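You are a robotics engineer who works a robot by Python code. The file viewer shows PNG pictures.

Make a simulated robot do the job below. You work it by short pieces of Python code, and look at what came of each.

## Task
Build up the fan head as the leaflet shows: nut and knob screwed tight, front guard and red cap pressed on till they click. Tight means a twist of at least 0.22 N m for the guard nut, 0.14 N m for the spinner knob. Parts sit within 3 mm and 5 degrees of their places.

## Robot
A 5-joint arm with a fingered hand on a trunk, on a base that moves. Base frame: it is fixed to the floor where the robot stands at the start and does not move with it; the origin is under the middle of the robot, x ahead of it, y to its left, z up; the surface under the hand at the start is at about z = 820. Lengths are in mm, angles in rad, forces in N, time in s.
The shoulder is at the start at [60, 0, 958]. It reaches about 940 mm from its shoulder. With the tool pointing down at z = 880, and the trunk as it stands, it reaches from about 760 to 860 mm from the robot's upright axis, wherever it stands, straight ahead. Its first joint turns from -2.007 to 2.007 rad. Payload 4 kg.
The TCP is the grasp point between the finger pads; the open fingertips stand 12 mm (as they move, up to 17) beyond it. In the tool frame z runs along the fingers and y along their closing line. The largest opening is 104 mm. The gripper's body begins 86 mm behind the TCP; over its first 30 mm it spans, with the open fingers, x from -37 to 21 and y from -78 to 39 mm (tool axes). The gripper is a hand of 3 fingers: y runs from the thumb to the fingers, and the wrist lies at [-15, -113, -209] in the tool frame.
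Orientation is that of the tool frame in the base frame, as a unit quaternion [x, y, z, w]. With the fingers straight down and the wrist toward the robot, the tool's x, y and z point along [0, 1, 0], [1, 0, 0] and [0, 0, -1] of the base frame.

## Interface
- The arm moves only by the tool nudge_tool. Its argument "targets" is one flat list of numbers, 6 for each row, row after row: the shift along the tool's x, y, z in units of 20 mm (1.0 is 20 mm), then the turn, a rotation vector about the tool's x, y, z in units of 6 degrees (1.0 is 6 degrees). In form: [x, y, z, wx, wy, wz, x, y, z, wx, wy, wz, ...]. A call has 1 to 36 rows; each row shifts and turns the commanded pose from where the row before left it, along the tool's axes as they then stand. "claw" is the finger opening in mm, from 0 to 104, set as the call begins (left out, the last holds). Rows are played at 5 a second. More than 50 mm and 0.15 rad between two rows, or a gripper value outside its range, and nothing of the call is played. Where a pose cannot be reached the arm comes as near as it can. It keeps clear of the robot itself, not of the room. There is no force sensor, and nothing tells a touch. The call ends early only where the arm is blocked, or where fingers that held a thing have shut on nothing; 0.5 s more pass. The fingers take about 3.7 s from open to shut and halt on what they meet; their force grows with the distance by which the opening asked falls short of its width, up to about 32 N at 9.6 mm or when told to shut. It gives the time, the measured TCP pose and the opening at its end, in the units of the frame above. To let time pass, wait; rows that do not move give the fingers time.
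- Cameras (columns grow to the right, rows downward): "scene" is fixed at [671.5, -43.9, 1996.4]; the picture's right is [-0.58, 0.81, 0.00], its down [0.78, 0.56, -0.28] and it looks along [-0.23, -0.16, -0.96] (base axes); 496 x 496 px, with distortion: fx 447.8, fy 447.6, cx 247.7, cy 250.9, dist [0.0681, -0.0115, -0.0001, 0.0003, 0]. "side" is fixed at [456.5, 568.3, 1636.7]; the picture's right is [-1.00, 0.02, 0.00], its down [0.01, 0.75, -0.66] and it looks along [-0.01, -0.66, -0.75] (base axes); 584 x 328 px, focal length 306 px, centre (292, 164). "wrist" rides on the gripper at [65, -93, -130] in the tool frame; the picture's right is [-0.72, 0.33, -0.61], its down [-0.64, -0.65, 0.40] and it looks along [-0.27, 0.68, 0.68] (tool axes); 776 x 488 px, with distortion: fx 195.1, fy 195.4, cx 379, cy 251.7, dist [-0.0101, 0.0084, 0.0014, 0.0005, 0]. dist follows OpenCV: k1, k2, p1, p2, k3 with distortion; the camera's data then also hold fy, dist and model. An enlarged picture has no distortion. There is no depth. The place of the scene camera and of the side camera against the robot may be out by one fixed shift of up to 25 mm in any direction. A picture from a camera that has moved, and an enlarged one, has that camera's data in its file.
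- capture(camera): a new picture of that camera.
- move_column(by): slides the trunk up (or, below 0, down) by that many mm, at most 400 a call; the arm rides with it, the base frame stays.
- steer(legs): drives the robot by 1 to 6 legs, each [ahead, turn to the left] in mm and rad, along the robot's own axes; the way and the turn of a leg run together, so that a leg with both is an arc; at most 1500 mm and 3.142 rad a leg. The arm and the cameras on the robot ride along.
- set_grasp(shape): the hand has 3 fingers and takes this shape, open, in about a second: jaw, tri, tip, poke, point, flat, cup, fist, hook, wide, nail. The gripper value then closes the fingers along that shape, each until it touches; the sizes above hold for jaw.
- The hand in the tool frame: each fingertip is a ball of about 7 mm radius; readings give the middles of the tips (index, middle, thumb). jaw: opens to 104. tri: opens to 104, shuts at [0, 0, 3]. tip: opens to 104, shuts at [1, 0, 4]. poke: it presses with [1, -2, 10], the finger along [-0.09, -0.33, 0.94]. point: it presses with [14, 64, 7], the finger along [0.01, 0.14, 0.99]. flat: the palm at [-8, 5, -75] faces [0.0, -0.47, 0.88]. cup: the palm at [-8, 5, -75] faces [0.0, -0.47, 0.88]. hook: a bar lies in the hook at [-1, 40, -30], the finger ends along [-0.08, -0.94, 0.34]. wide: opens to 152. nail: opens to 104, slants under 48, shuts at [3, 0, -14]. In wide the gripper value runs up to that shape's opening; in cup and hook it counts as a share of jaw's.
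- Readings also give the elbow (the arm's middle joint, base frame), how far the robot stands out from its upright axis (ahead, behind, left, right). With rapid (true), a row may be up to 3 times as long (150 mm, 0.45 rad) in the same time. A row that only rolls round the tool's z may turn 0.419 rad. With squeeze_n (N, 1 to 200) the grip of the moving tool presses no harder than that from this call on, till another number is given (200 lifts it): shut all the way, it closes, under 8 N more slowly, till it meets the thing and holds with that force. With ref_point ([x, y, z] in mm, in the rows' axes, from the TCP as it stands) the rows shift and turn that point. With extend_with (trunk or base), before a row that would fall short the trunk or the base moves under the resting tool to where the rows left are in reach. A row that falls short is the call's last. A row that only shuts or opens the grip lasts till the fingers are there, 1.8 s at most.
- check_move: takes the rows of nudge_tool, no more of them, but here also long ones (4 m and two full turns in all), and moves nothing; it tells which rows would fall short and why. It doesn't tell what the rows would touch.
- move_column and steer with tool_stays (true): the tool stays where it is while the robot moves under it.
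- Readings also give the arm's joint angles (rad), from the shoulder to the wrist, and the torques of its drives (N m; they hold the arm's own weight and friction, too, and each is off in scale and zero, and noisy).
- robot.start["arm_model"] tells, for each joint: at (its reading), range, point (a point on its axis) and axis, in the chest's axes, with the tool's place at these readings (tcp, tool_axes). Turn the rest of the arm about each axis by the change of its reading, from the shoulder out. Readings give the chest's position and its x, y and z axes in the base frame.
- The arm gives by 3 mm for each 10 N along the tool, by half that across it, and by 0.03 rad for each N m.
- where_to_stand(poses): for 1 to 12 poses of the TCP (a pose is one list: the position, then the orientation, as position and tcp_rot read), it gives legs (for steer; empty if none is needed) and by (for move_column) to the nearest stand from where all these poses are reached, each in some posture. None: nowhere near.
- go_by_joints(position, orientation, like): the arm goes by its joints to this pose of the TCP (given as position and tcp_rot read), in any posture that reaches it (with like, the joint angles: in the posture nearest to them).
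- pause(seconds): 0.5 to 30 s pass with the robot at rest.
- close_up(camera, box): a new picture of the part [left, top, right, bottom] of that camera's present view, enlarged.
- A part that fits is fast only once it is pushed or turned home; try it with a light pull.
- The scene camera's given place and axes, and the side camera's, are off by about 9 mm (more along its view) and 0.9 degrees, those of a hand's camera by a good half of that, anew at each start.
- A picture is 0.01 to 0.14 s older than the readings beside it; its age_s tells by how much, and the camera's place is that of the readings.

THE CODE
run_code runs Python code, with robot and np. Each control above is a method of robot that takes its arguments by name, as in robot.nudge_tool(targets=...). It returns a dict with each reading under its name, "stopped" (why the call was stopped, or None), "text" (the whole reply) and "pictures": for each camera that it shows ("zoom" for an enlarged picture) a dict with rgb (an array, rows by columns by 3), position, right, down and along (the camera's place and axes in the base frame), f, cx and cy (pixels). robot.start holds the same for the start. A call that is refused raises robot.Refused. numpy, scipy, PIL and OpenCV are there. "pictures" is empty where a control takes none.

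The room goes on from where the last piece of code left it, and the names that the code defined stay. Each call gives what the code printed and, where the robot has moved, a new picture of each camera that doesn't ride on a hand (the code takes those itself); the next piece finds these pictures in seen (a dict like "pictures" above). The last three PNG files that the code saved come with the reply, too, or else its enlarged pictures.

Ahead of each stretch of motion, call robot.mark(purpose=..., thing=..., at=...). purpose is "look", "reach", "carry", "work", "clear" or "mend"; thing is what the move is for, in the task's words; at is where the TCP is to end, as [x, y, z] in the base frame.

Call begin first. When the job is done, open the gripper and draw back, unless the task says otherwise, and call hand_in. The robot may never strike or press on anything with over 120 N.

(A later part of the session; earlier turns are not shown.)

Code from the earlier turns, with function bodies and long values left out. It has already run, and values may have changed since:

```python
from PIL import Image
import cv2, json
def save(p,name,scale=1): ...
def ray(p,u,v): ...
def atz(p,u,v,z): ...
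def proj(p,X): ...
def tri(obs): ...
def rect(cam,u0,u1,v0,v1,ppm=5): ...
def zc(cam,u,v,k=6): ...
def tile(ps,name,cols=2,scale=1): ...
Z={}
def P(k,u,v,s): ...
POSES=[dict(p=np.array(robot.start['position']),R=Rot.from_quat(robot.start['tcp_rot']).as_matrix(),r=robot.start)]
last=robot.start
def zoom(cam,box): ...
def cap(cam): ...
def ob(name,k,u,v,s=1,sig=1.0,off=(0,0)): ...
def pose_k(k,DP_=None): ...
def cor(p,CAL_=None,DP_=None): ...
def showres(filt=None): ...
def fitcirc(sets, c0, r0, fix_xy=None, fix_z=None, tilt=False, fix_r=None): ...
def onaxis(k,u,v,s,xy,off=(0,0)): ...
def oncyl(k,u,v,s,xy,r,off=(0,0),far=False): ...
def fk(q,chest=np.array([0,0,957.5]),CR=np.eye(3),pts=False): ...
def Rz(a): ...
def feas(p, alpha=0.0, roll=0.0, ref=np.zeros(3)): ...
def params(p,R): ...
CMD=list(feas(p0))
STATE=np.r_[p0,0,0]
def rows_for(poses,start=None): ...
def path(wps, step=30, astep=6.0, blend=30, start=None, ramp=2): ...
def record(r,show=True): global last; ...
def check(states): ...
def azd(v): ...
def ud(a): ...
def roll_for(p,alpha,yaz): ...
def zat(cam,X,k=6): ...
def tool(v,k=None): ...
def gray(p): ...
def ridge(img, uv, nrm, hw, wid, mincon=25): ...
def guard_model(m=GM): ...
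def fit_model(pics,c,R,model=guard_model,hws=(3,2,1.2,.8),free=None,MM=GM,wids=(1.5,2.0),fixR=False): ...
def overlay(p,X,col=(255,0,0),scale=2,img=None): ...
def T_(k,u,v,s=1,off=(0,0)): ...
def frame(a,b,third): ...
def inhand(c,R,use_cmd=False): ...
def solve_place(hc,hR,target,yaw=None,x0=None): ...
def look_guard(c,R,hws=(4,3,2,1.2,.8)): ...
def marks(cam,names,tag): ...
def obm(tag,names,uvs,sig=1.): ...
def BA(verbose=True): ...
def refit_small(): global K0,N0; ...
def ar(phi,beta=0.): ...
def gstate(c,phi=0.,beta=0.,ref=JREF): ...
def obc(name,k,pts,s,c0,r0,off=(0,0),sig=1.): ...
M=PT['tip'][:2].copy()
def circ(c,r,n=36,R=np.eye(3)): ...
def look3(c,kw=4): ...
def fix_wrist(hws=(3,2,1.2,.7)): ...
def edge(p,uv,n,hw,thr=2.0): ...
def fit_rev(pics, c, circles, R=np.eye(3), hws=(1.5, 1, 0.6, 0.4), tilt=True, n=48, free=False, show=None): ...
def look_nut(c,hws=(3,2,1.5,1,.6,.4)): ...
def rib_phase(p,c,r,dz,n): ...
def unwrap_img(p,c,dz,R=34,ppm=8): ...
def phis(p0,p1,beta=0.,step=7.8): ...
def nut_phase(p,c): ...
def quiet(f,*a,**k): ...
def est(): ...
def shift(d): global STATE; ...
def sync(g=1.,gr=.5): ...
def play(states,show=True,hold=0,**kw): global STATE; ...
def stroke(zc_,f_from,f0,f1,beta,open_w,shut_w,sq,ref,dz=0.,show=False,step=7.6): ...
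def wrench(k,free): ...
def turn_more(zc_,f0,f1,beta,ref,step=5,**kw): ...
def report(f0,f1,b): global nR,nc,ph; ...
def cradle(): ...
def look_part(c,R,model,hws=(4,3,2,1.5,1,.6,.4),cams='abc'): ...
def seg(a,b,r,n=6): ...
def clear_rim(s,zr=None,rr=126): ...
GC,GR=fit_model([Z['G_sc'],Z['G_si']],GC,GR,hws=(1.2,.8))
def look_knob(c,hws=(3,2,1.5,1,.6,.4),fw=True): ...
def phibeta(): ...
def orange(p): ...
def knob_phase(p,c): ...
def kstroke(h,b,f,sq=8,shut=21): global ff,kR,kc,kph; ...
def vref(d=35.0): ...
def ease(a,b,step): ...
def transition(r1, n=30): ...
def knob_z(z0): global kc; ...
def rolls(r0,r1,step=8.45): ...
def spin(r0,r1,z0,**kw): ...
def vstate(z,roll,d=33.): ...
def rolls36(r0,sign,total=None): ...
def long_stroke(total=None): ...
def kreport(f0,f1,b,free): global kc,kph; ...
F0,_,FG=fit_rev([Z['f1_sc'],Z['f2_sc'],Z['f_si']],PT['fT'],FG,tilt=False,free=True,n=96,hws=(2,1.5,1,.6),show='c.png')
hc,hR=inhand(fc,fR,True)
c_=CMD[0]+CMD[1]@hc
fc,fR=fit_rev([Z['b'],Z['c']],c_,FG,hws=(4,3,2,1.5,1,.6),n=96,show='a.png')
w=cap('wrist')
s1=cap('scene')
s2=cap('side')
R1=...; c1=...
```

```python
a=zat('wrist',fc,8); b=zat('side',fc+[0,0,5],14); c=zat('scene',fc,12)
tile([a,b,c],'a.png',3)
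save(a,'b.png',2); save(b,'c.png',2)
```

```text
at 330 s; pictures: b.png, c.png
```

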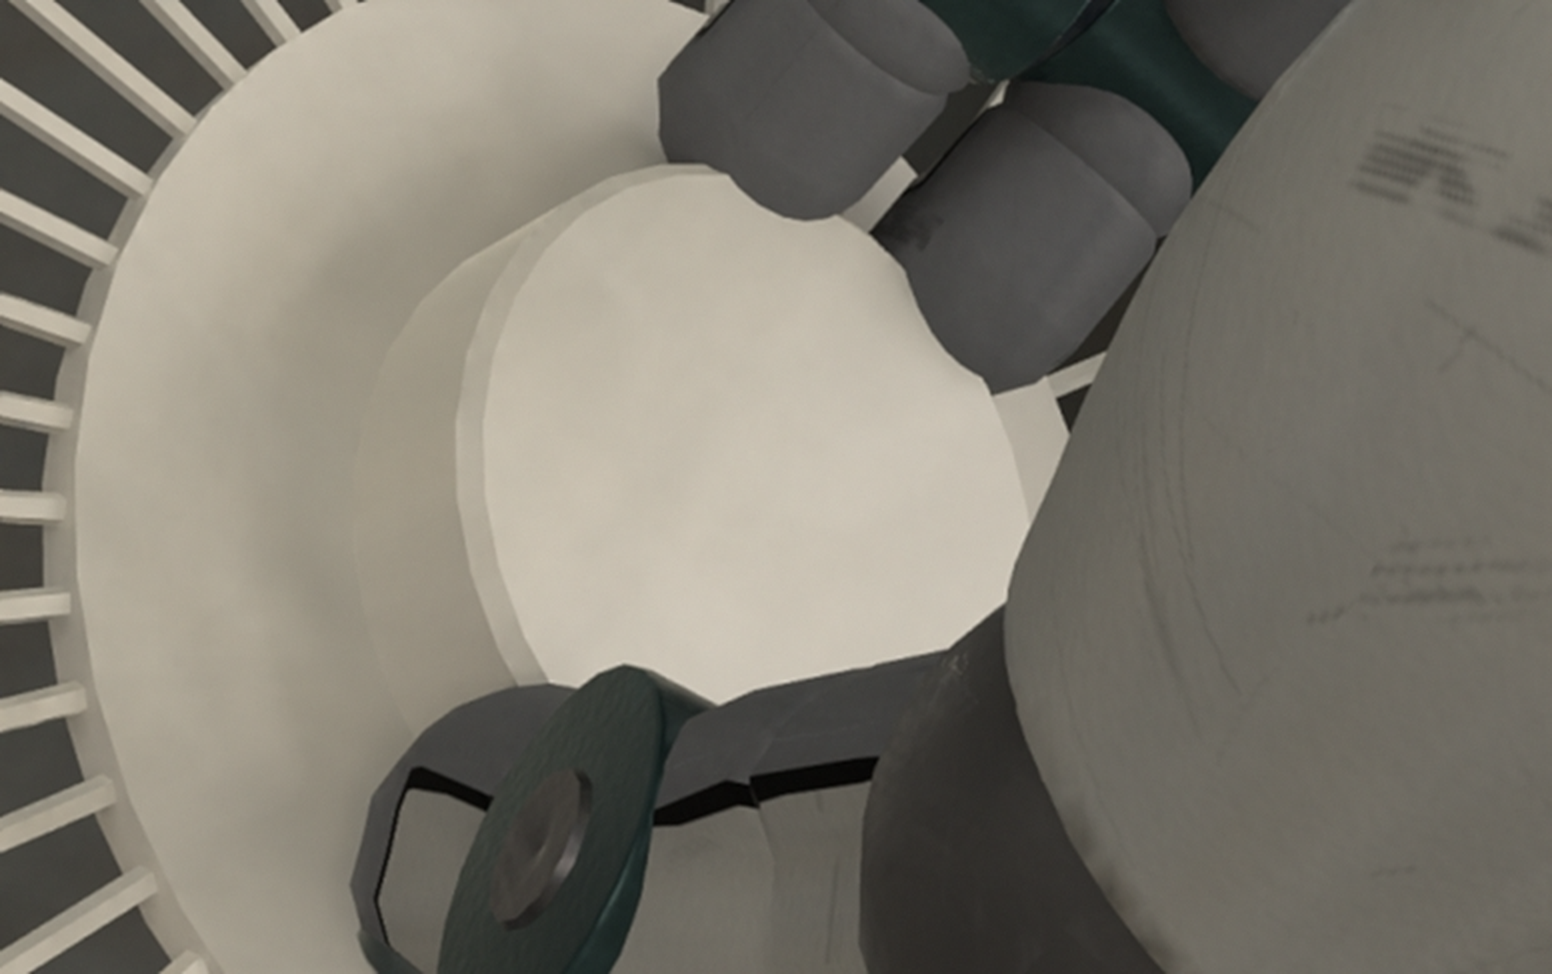

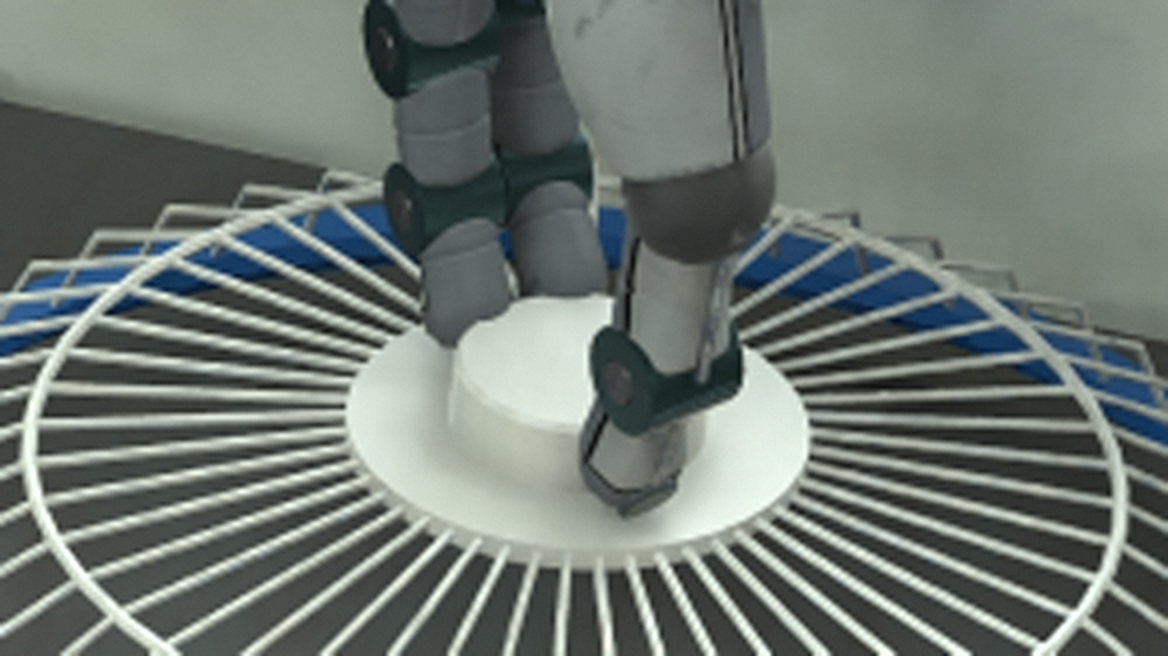

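```python
T=np.array([.397,.918,0]); N=np.array([.918,-.397,0])
def inh(z,c0=np.array([-3.06,-.68,2.45]),R=None):
    t,S=pose_k(z['k']); c1,R1=fit_rev([z],t+S@c0,[FG[0],FG[1],FG[4]],R=S@hR if R is None else R,hws=(3,2,1.5,1,.6,.4)); print('in hand',S.T@(c1-t),np.degrees((S.T@R1)[:2,2])); return S.T@(c1-t),S.T@R1
h1=inh(Z['a'])
robot.mark(purpose='carry',thing='front guard',at=[467.,-211.,1035.])
s1=STATE+np.r_[T*40+N*4+[0,0,24],0,0]
P=path([s1],step=16); print(len(P))
play(P)
Z['a']=zat('wrist',tool([-3,0,2]),4); h2=inh(Z['a']); save(Z['a'],'a.png')
```

```text
rev n 66 inliers 60 c [ 295.12 -597.27  901.03] off axis [-168.67 -385.35] tilt [-1.08 -0.94] 
in hand [-3.06 -0.68  2.45] [-1.09  1.72]
5
k 101 t 331.1 stopped None pos [ 318.6 -562.5  926.6] err [-0.53 -0.91  0.87] rot err mrad [ 0.88 -1.66 -5.1 ] w 29.7 
  tips [[5.6, 22.0, 3.7], [-11.4, 22.8, 4.0], [0.6, -24.9, 3.1]] q [1.162, 0.396, 0.0, 1.632, 0.0, 0.445, 0.005] tau [0.42, -17.46, 0.07, -8.2, 0.04, -0.69, 0.1] chest [1.3, 0.3, 958.1]
rev n 64 inliers 59 c [ 316.45 -561.85  925.03] off axis [-147.34 -349.93] tilt [-0.15 -0.05] 
in hand [-1.73 -1.47  1.54] [-0.05  1.18]
at 331 s; pictures: scene, side, a.png
```

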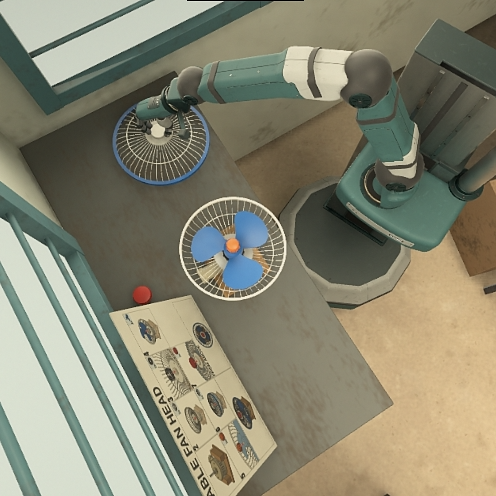

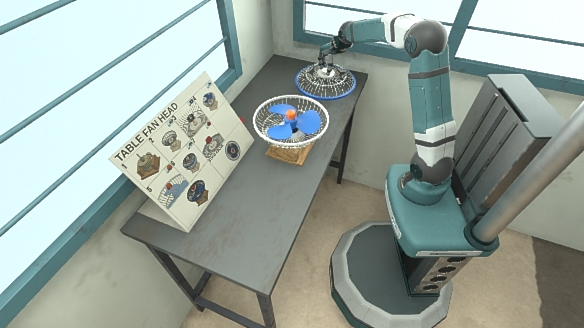

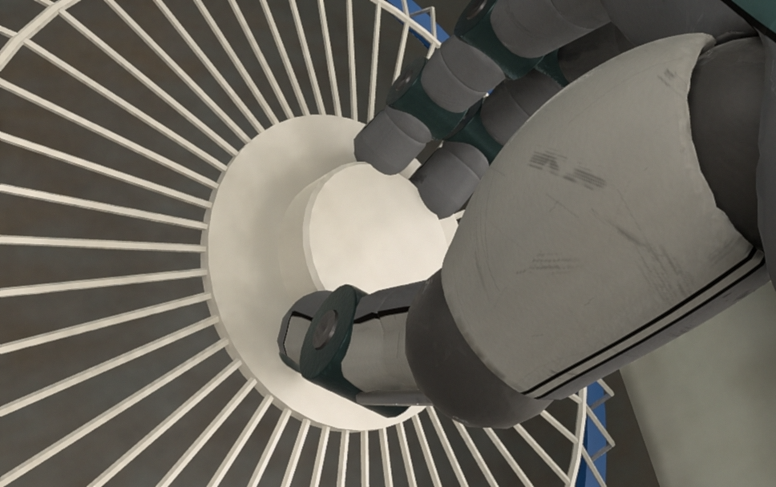

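```python
w2=cap('wrist')
def shiftpx(a,b,pts,h=14,s=6):
    out=[]
    for u,v in pts:
        A=gray(a).astype(np.float32)[v-h:v+h,u-h:u+h];B=gray(b).astype(np.float32)[v-h-s:v+h+s,u-h-s:u+h+s]
        m=cv2.matchTemplate(cv2.resize(B,None,fx=10,fy=10,interpolation=cv2.INTER_CUBIC),cv2.resize(A,None,fx=10,fy=10,interpolation=cv2.INTER_CUBIC),cv2.TM_CCOEFF_NORMED); _,sc,_,l=cv2.minMaxLoc(m); out.append((round(l[0]/10-s,1),round(l[1]/10-s,1),round(sc,2)))
    return out
GP=[(335,275),(330,315),(255,300),(330,415),(310,225),(420,275)]
print(shiftpx(w,w2,GP))
for z in (w,w2):
    t,S=pose_k(z['k']); print(S.T@(np.array(z['position'])-t),S.T@np.array(z['along']))
```

```text
[(-0.3, 0.6, 0.98), (-0.2, 0.3, 0.98), (0.0, 1.0, 0.99), (0.3, 0.0, 0.99), (-0.3, 1.3, 0.98), (-0.1, -0.3, 0.97)]
[  65.    -94.05 -129.23] [-0.27  0.68  0.68]
[  65.37  -95.1  -130.58] [-0.27  0.69  0.68]
at 331 s; pictures: none, as the robot has not moved
```

```python
c0=tool([-2.5,-1,2])
Z['b']=zat('side',c0,6);Z['c']=zat('scene',c0,4)
fc,fR=fit_rev([Z['a'],Z['b'],Z['c']],c0,FG,hws=(4,3,2,1.5,1,.6,.4),show='a.png')
hc,hR=inhand(fc,fR); print(hc,np.degrees(hR[:2,2]))
sA,res=solve_place(hc,hR,np.r_[M,1036.]); print(sA,res)
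d=sA-STATE
wps=[np.r_[STATE[:2]+d[:2]*.18,1035,STATE[3:]+d[3:]*.3],np.r_[STATE[:2]+d[:2]*.45,1072,STATE[3:]+d[3:]*.6],np.r_[sA[:2],1072,sA[3:]],sA]
P=path(wps,step=22,blend=40,ramp=3); print(len(P))
for s in P: print(s, round(np.linalg.norm(s[:2]-sA[:2])))
check(P)
# save
```

```text
rev n 316 inliers 148 c [ 315.82 -563.06  924.96] off axis [-147.97 -351.14] tilt [0.11 0.15] 
[-2.79 -0.61  1.62] [0.27 1.1 ]
[ 465.66 -209.79 1037.64   -1.1     0.43] [0. 0.]
25
[ 320.22 -558.95  930.28   -1.2     0.01] 378
[ 322.42 -553.69  939.36   -1.2     0.02] 373
[ 325.71 -545.79  952.99   -1.19    0.03] 364
[ 330.09 -535.26  971.17   -1.19    0.06] 353
[ 334.48 -524.72  989.34   -1.18    0.08] 341
[ 338.94 -514.01 1007.39   -1.18    0.1 ] 330
[ 344.33 -501.08 1023.61   -1.17    0.12] 316
[ 350.81 -485.53 1036.84   -1.17    0.15] 299
[ 358.13 -467.95 1046.66   -1.16    0.17] 280
[ 365.88 -449.35 1054.05   -1.15    0.2 ] 260
[ 373.66 -430.66 1061.16   -1.15    0.22] 239
[ 381.63 -411.54 1066.73   -1.14    0.25] 219
[ 389.76 -392.01 1070.32   -1.14    0.27] 197
[ 397.98 -372.27 1071.9    -1.13    0.29] 176
[ 406.23 -352.46 1072.     -1.13    0.31] 155
[ 414.48 -332.65 1072.     -1.13    0.32] 133
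[ 422.74 -312.84 1072.     -1.12    0.34] 112
[ 430.99 -293.03 1072.     -1.12    0.36] 90
[ 439.24 -273.22 1072.     -1.11    0.38] 69
[ 447.49 -253.41 1072.     -1.11    0.4 ] 47
[ 455.74 -233.6  1072.     -1.11    0.41] 26
[ 463.7  -214.49 1068.43   -1.1     0.43] 5
[ 465.66 -209.79 1053.74   -1.1     0.43] 0
[ 465.66 -209.79 1043.01   -1.1     0.43] 0
[ 465.66 -209.79 1037.64   -1.1     0.43] 0
25 rows: every row is in reach
fingertips at the last pose, as now bent (base frame): [[489.0, -216.0, 1033.0], [482.0, -231.0, 1033.0], [446.0, -197.0, 1033.0]]
at 331 s; pictures: scene, side, a.png
```

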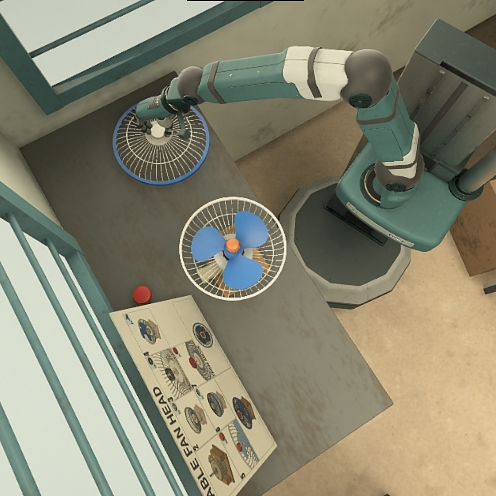

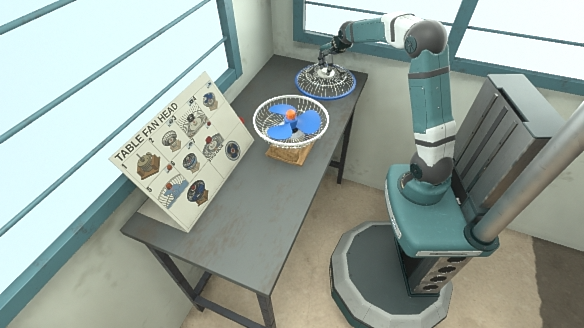

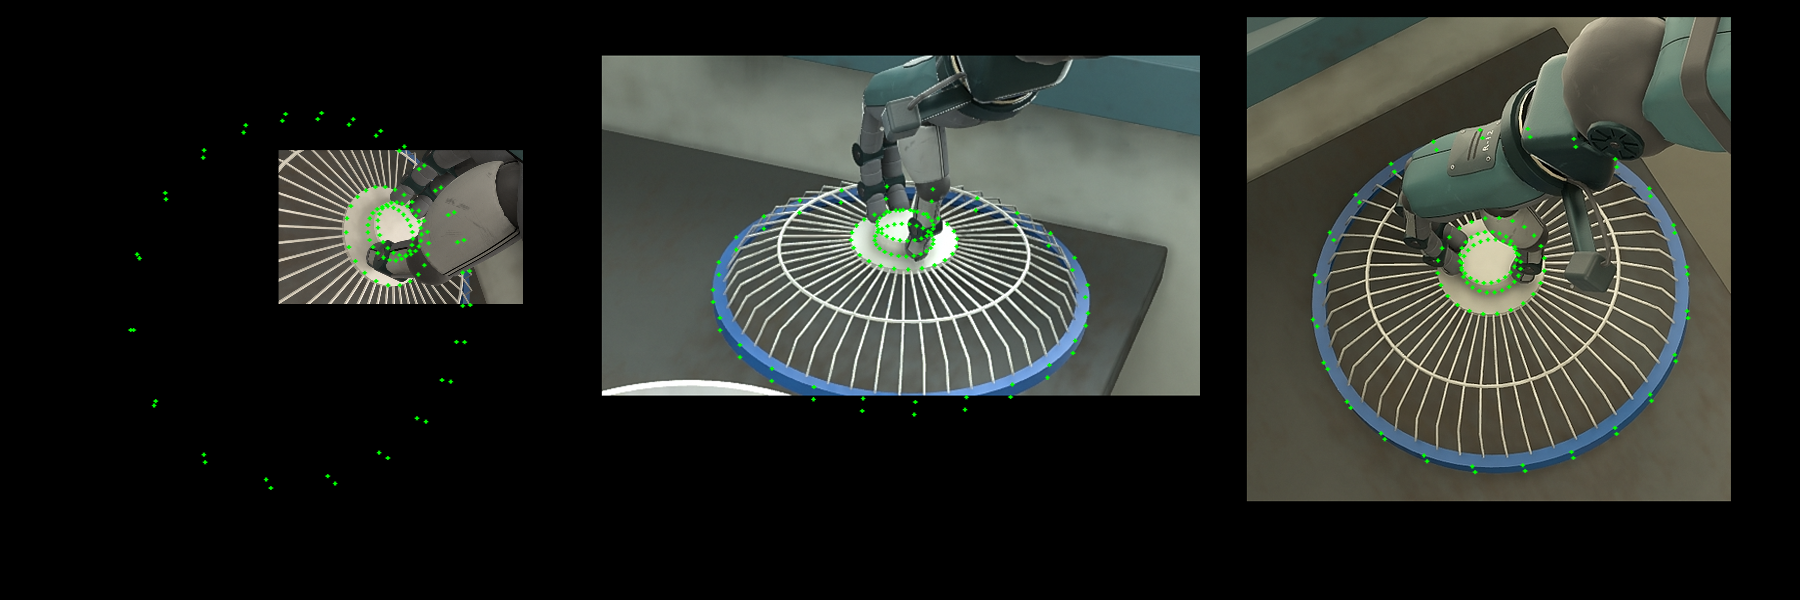

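```python
play(P)
w3=cap('wrist'); print(shiftpx(w2,w3,GP))
c0=tool(hc); R0=pose_k(len(POSES)-1)[1]@hR
Z['a']=zat('wrist',c0,4);Z['b']=zat('side',c0-[0,0,50],3.5);Z['c']=zat('scene',c0-[0,0,50],3.5)
fc,fR=fit_rev([Z['b'],Z['c']],c0,FG,R=R0,hws=(4,3,2,1.5,1,.6,.4),show='a.png')
save(w3,'b.png',1.5)
```

```text
k 102 t 336.6 stopped None pos [ 467.8 -209.9 1035.7] err [ 2.14 -0.11 -1.94] rot err mrad [ 0.35 -0.15  0.74] w 31.1 
  tips [[5.6, 22.0, 3.7], [-12.1, 22.4, 3.6], [-0.2, -24.6, 3.3]] q [0.51, -0.145, 0.0, 1.977, 0.0, 0.648, 0.009] tau [0.42, -8.28, 0.24, -8.55, 0.02, -0.73, 0.09] chest [1.4, 0.5, 958.1]
[(0.4, -0.2, 0.9), (0.7, -0.1, 0.97), (0.2, -0.1, 0.92), (0.3, 0.2, 0.98), (0.2, -0.9, 0.77), (-3.9, -1.7, 0.54)]
rev n 260 inliers 109 c [ 463.9  -212.87 1035.27] off axis [ 0.12 -0.95] tilt [-0.22 -1.02]
at 337 s; pictures: scene, side, a.png, b.png
```

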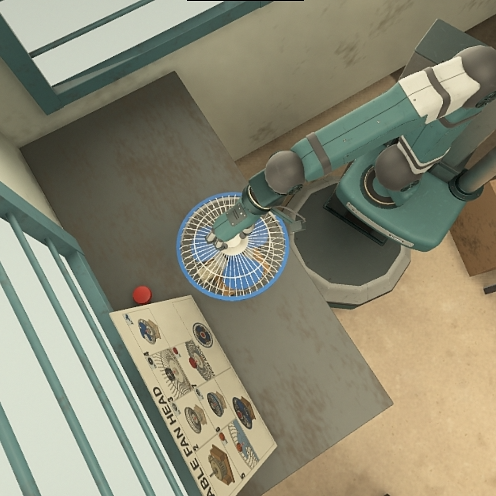

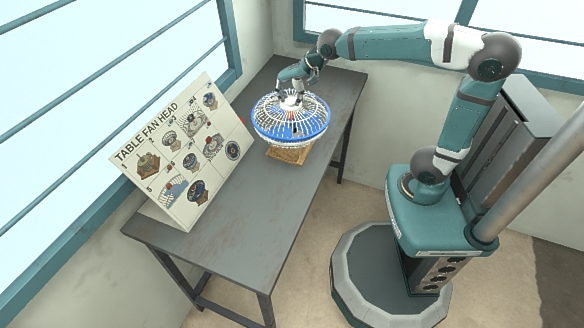

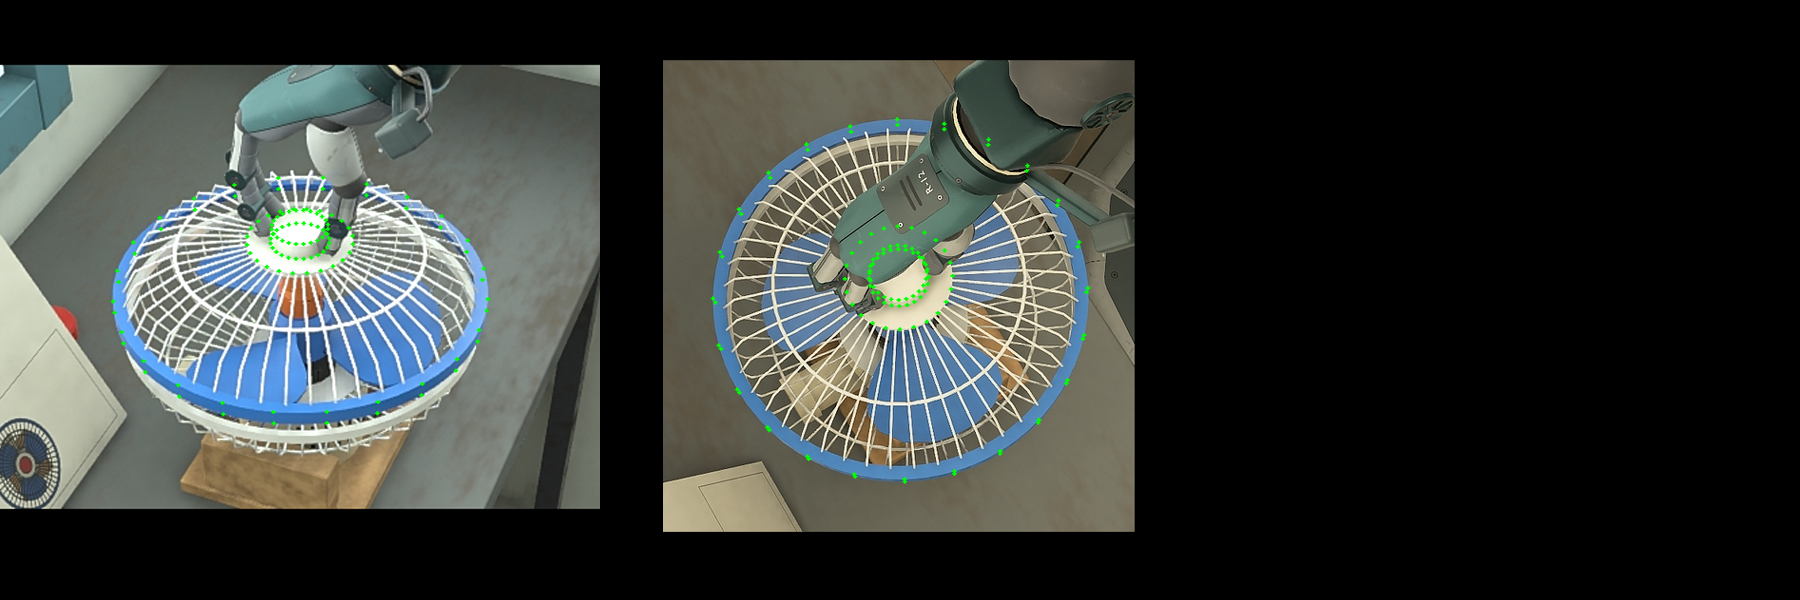

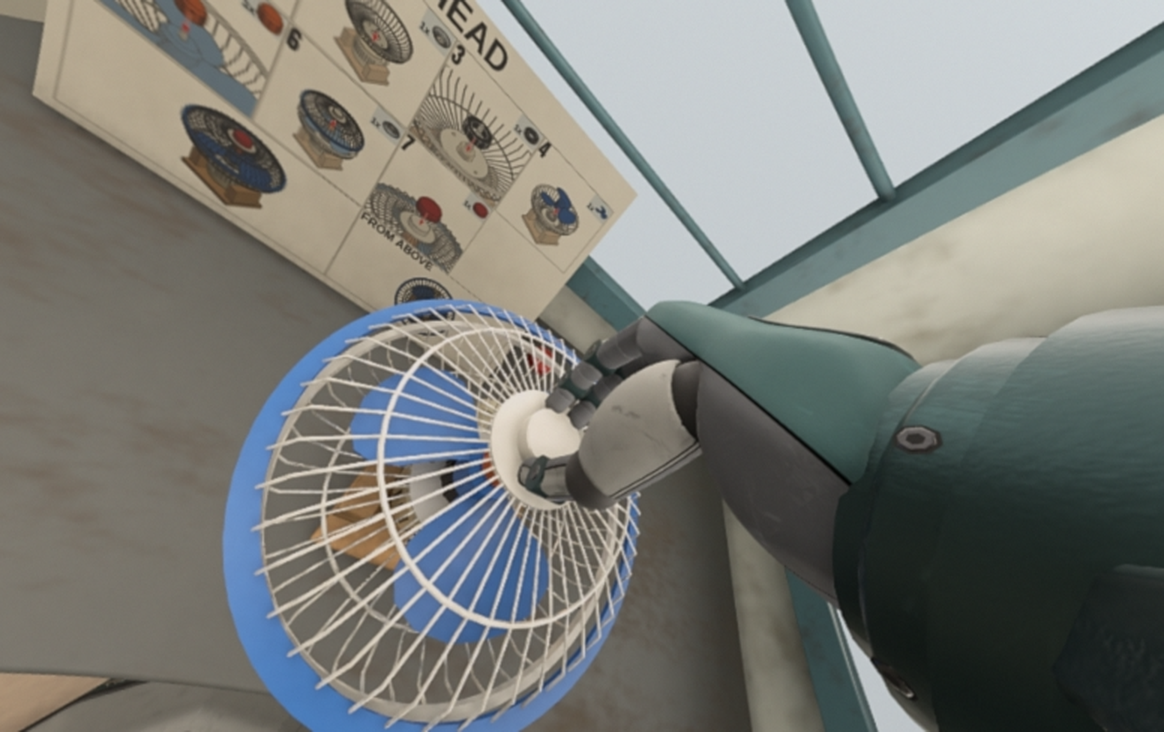

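```python
ps=[zat('side',np.r_[M,970]+ud(a)*128,10) for a in (10,90,170)]
ps+=[zc('wrist',155,100,8),zc('wrist',222,85,8),zat('wrist',np.r_[M,975]+ud(200)*126,6)]
tile(ps,'a.png',3); # save
print(np.degrees(GR[:2,2]),GC)
```

```text
[-0.14 -0.18] [ 463.88 -211.82  913.96]
at 337 s; pictures: none, as the robot has not moved
```

```python
tile(ps,'b.png',3); Image.open('b.png').save('c.png')
```

```text
at 337 s; pictures: none, as the robot has not moved
```

```python
import os; print(os.path.getsize('b.png'),os.getcwd())
tile(ps[:3],'a.png',3); tile(ps[3:5],'b.png',2); save(ps[5],'c.png')
```

```text
2206715 /workdir/runs/start0
at 337 s; pictures: a.png, b.png, c.png
```

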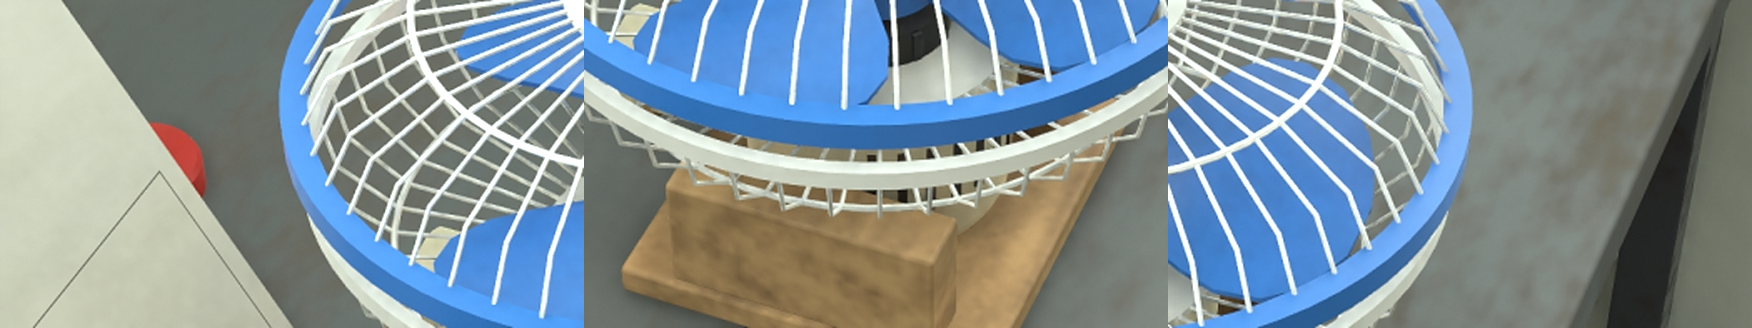

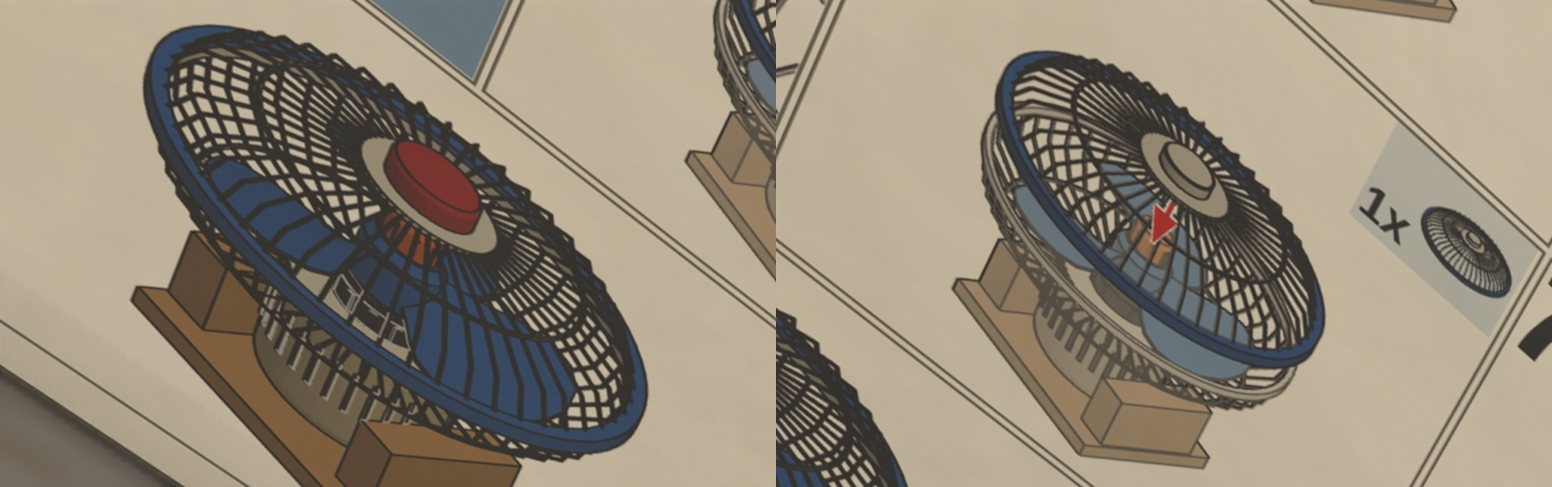

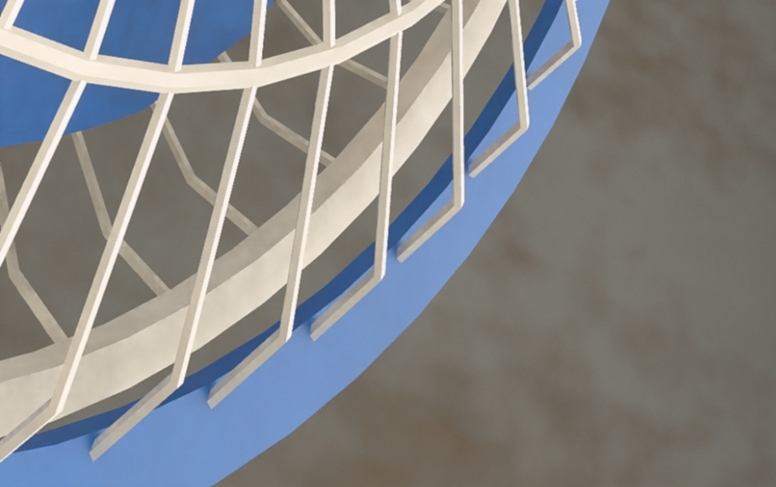

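```python
FRIM=[(130,0,'all'),(120,0,'all'),(130,-10,'near'),(120,-4,'far'),(36,37.7,'all'),(19,48.7,'all')]
RRIM=[(126,0,'all'),(120,0,'all'),(126,-6,'near'),(120,-6,'far')]
RC=GC+GR@[0,0,50]; print(RC)
def rimpics(c):
    return dict(w=[zat('wrist',c+ud(a)*95,3) for a in (45,130,200)]+[zat('wrist',c,1.6)],
                si=[zat('side',c+ud(a)*85,7) for a in (30,90,150)]+[zat('side',c,4)],
                sc=[zat('scene',c+ud(a)*70,6.5) for a in (0,90,180,270)])
rc=fc+fR@[0,0,-48.7]
RP=rimpics(rc)
for k,v in list(RP.items())+[('fixed',RP['si']+RP['sc'])]:
    print(k); a=fit_rev(v,rc,FRIM,R=fR,hws=(3,2,1.5,1,.6,.4),n=120)
a=fit_rev(RP['si']+RP['sc'],a[0],FRIM,R=a[1],hws=(1,.6,.4),n=120,free=True)
for k in ('w','si'):
    print('rear',k); b=fit_rev(RP[k],RC,RRIM,R=GR,hws=(2,1.5,1,.6,.4),n=120,show='a.png' if k=='w' else 'b.png')
save(RP['w'][3],'c.png',2)
```

```text
[ 463.76 -211.98  963.96]
w
rev n 652 inliers 385 c [ 464.13 -211.6   985.91] off axis [0.34 0.32] tilt [-0.19 -1.2 ] 
si
rev n 1039 inliers 474 c [ 463.95 -211.67  986.49] off axis [0.17 0.25] tilt [-0.23 -1.  ] 
sc
rev n 614 inliers 344 c [ 464.94 -211.33  987.94] off axis [1.16 0.59] tilt [ 0.39 -0.95] 
fixed
rev n 1626 inliers 895 c [ 463.97 -212.05  986.05] off axis [ 0.19 -0.13] tilt [-0.25 -1.07] 
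rev n 1787 inliers 1075 c [ 463.95 -212.02  986.13] off axis [ 0.17 -0.1 ] tilt [-0.24 -1.14] [[130.12, 0.0, 'all'], [120.98, -0.11, 'all'], [130.06, -10.07, 'near'], [119.86, -4.16, 'far'], [36.04, 37.55, 'all'], [18.96, 48.45, 'all']]
rear w
rev n 447 inliers 182 c [ 463.63 -210.65  964.59] off axis [-0.16  1.27] tilt [-0.02 -0.18] 
rear si
rev n 670 inliers 220 c [ 463.87 -209.38  966.04] off axis [0.08 2.54] tilt [0.03 0.16]
at 337 s; pictures: a.png, b.png, c.png
```

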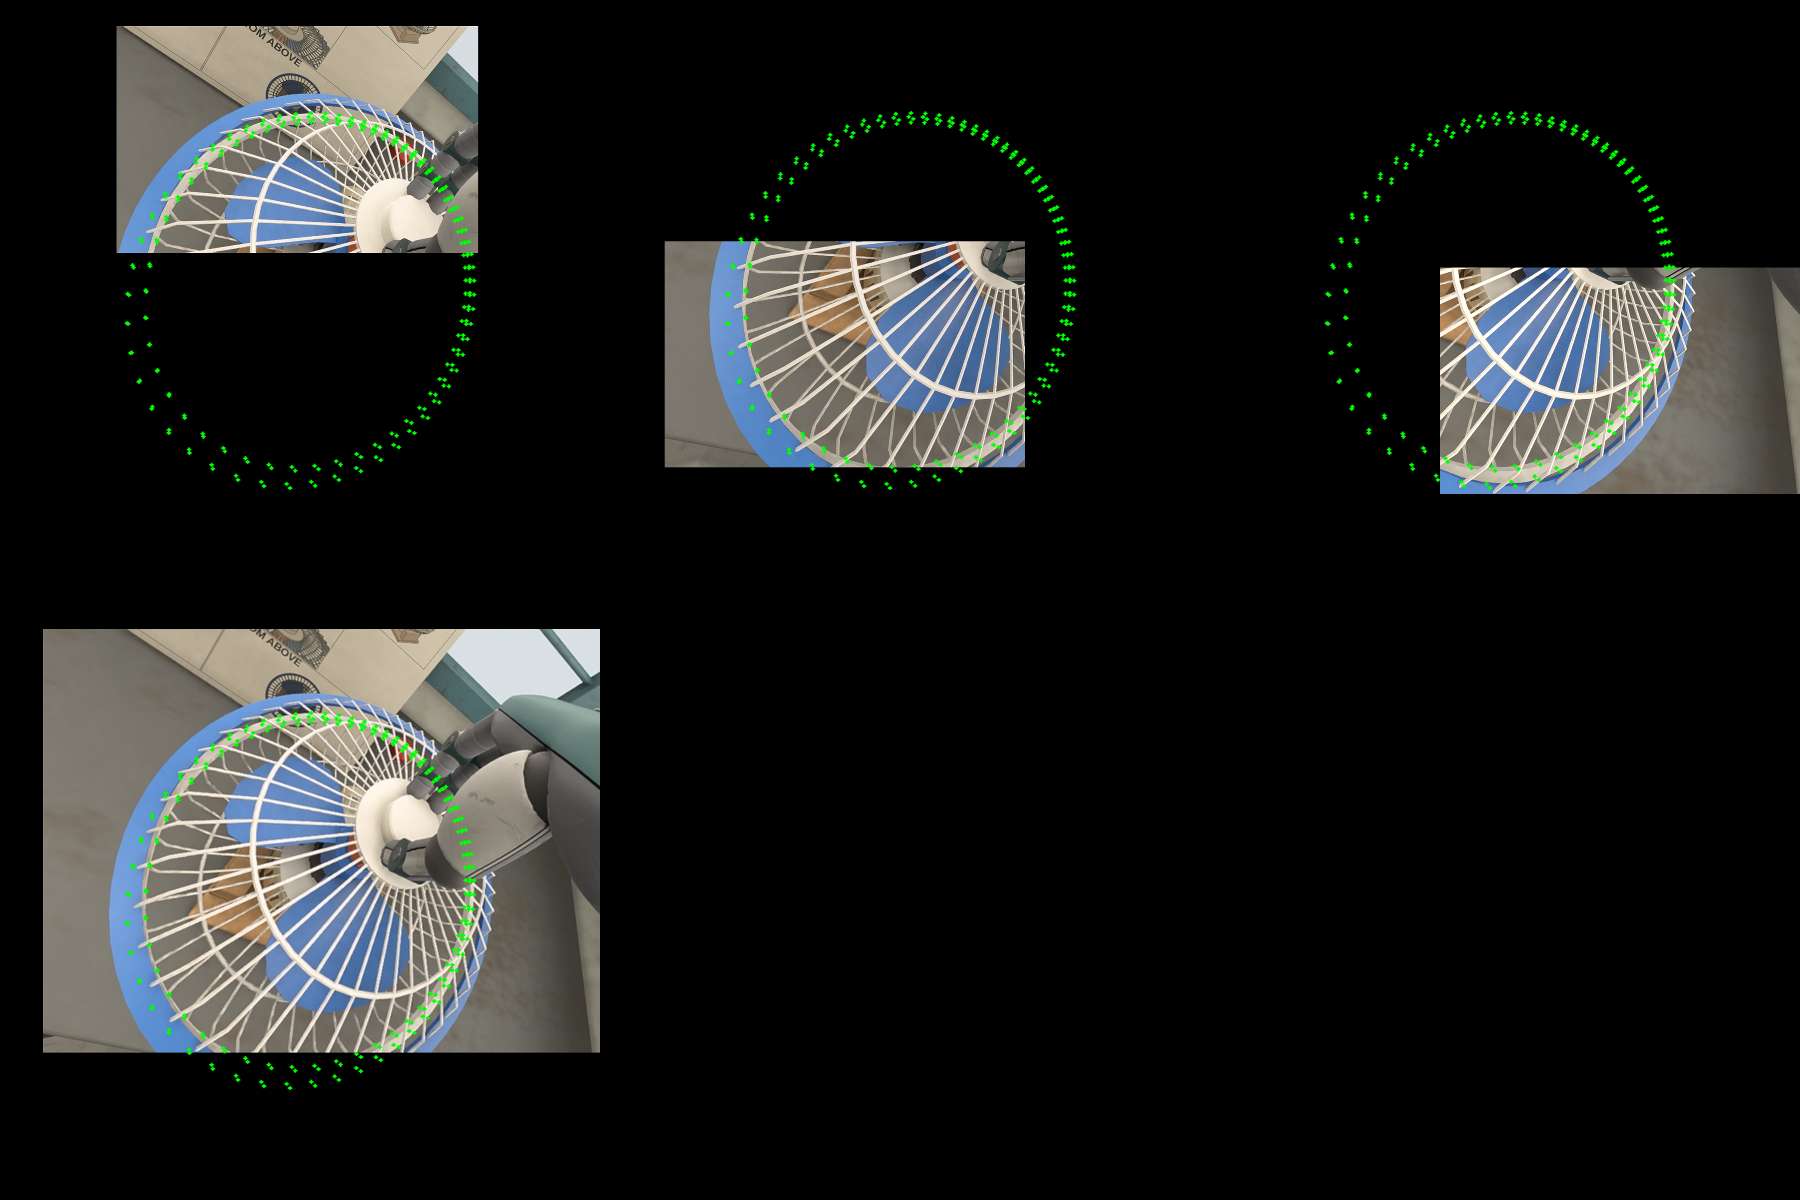

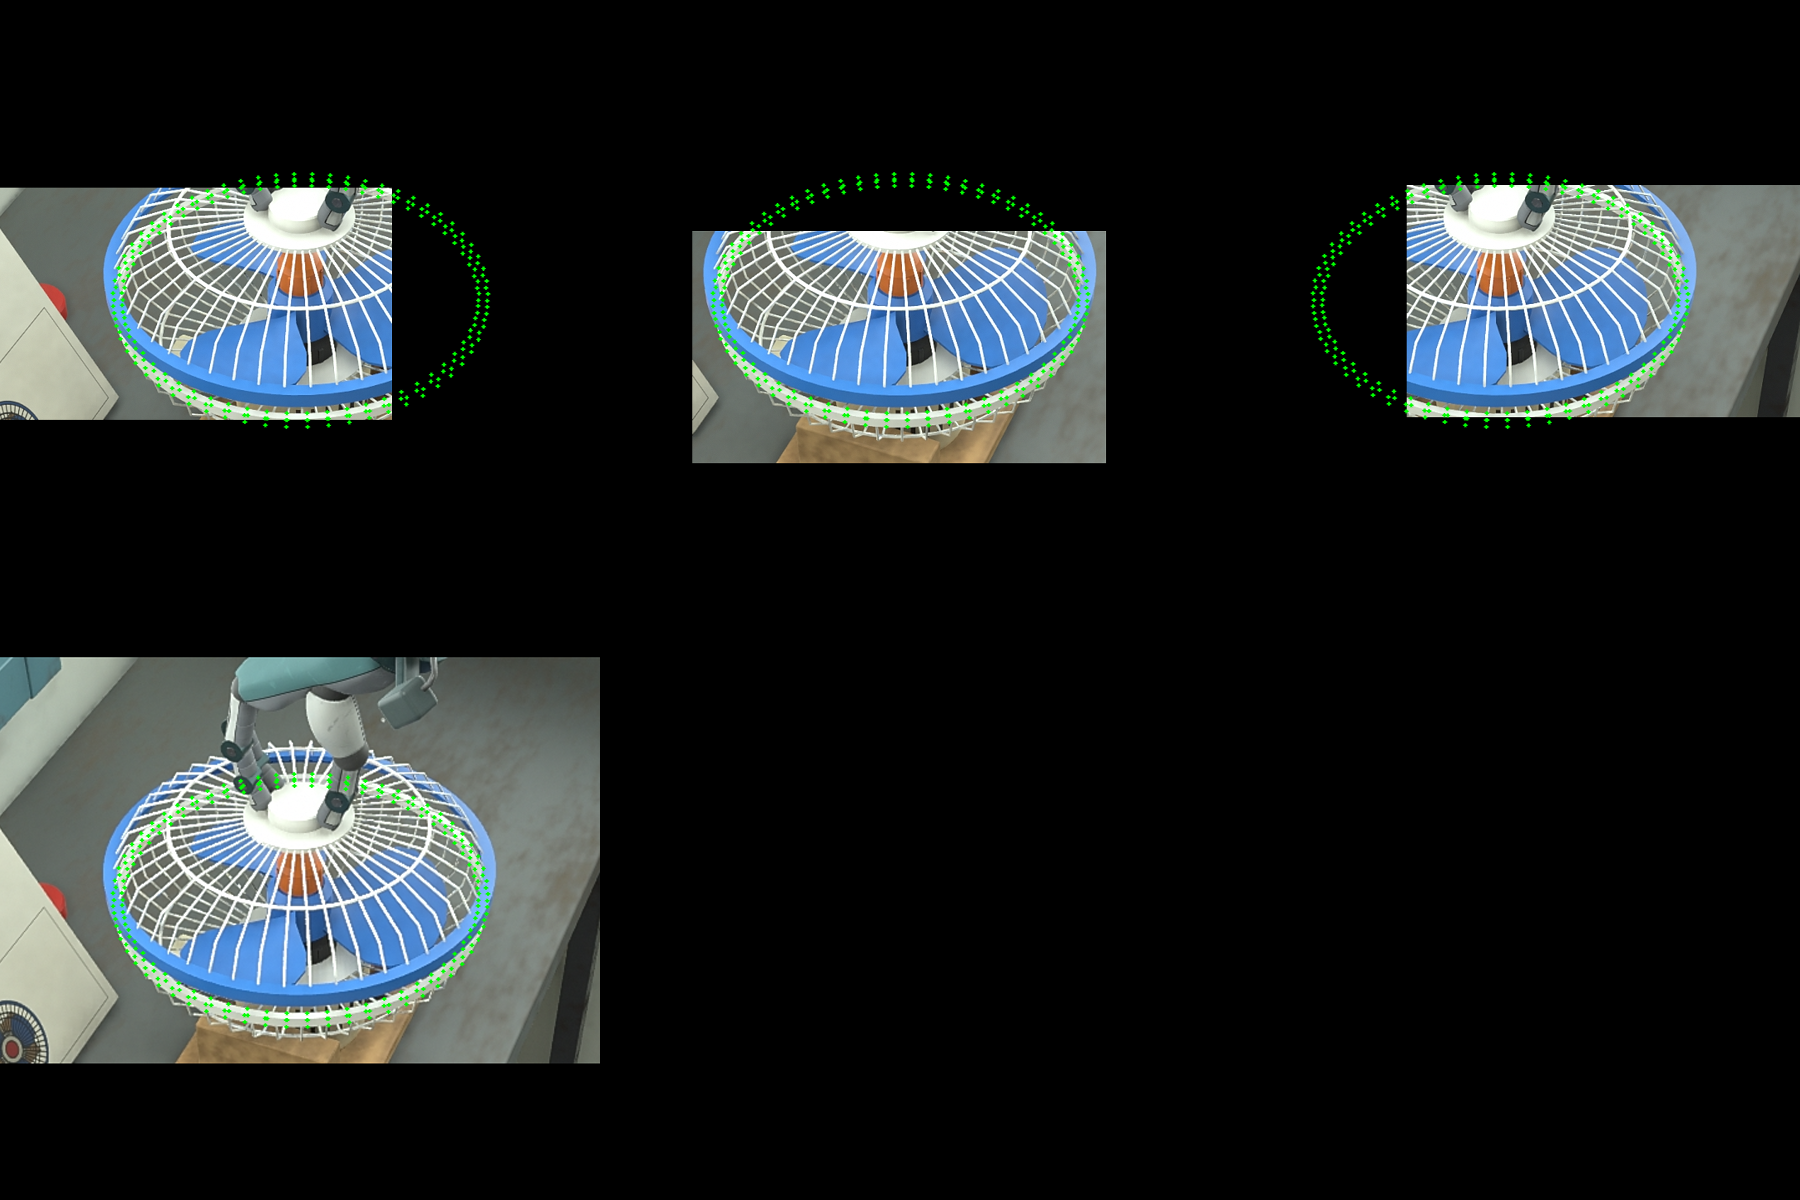

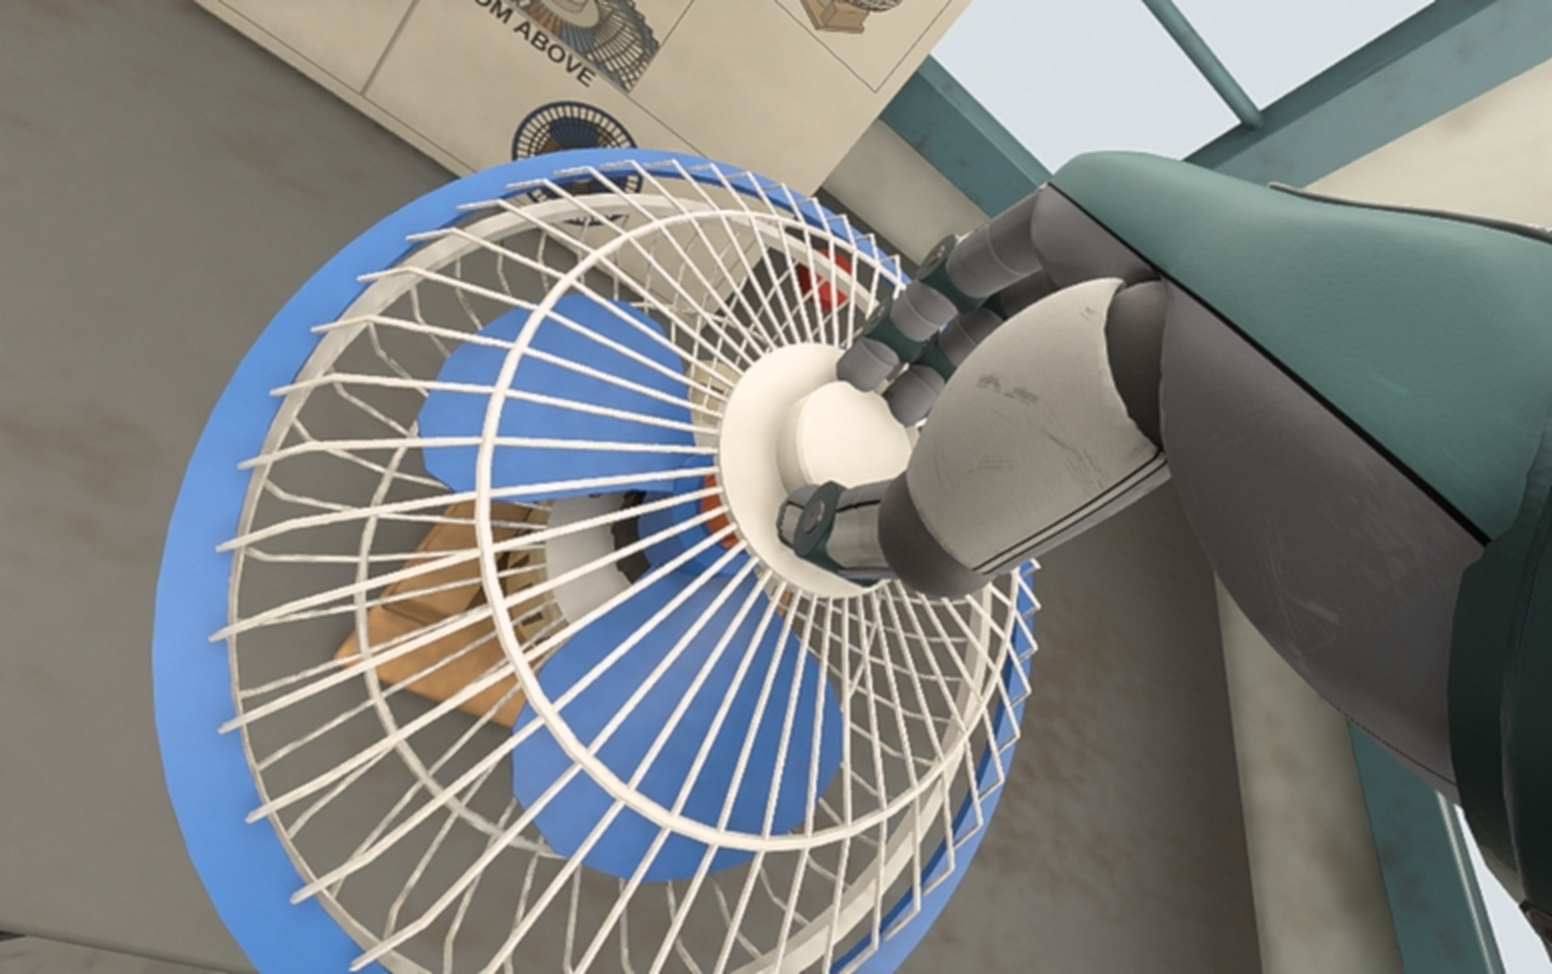

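```python
for dz in (0,1):
  for RR in ([(126,0,'all'),(120,0,'all'),(126,-6,'near'),(120,-6,'far')],[(126.5,0,'all'),(120,0,'all'),(126.5,-7,'near'),(120,-7,'far')]):
    b=fit_rev(RP['w']+RP['si']+RP['sc'],RC+[0,0,dz],RR,R=GR,hws=(1.5,1,.6,.4),n=120,free=True)
E=np.array([ud(a) for a in range(0,360,3)])
X=np.vstack([RC+(E*r+[0,0,dz])@GR.T for r,dz,_ in RRIM])
z=zat('side',RC+ud(90)*125,14); z2=zat('wrist',RC+ud(210)*122,8)
tile([overlay(z,X,scale=2,col=(255,0,0)),overlay(z2,X,scale=1,col=(255,0,0))],'a.png',2); save(z,'b.png')
```

```text
rev n 1433 inliers 698 c [ 463.94 -211.65  964.34] off axis [0.15 0.27] tilt [ 0.03 -0.01] [[126.12, 0.0, 'all'], [120.93, 0.05, 'all'], [126.15, -7.04, 'near'], [121.06, -7.15, 'far']]
rev n 1440 inliers 716 c [ 463.93 -211.68  964.28] off axis [0.15 0.24] tilt [ 0.02 -0.03] [[126.12, 0.0, 'all'], [120.94, 0.06, 'all'], [126.16, -7.03, 'near'], [121.12, -7.44, 'far']]
rev n 1417 inliers 687 c [ 463.93 -211.65  964.34] off axis [0.15 0.27] tilt [ 0.02 -0.01] [[126.12, 0.0, 'all'], [120.92, 0.01, 'all'], [126.19, -7.0, 'near'], [121.05, -7.12, 'far']]
rev n 1428 inliers 687 c [ 463.94 -211.64  964.37] off axis [0.15 0.28] tilt [ 0.02 -0.01] [[126.12, 0.0, 'all'], [120.93, 0.01, 'all'], [126.17, -7.03, 'near'], [121.04, -7.13, 'far']]
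at 337 s; pictures: b.png
```

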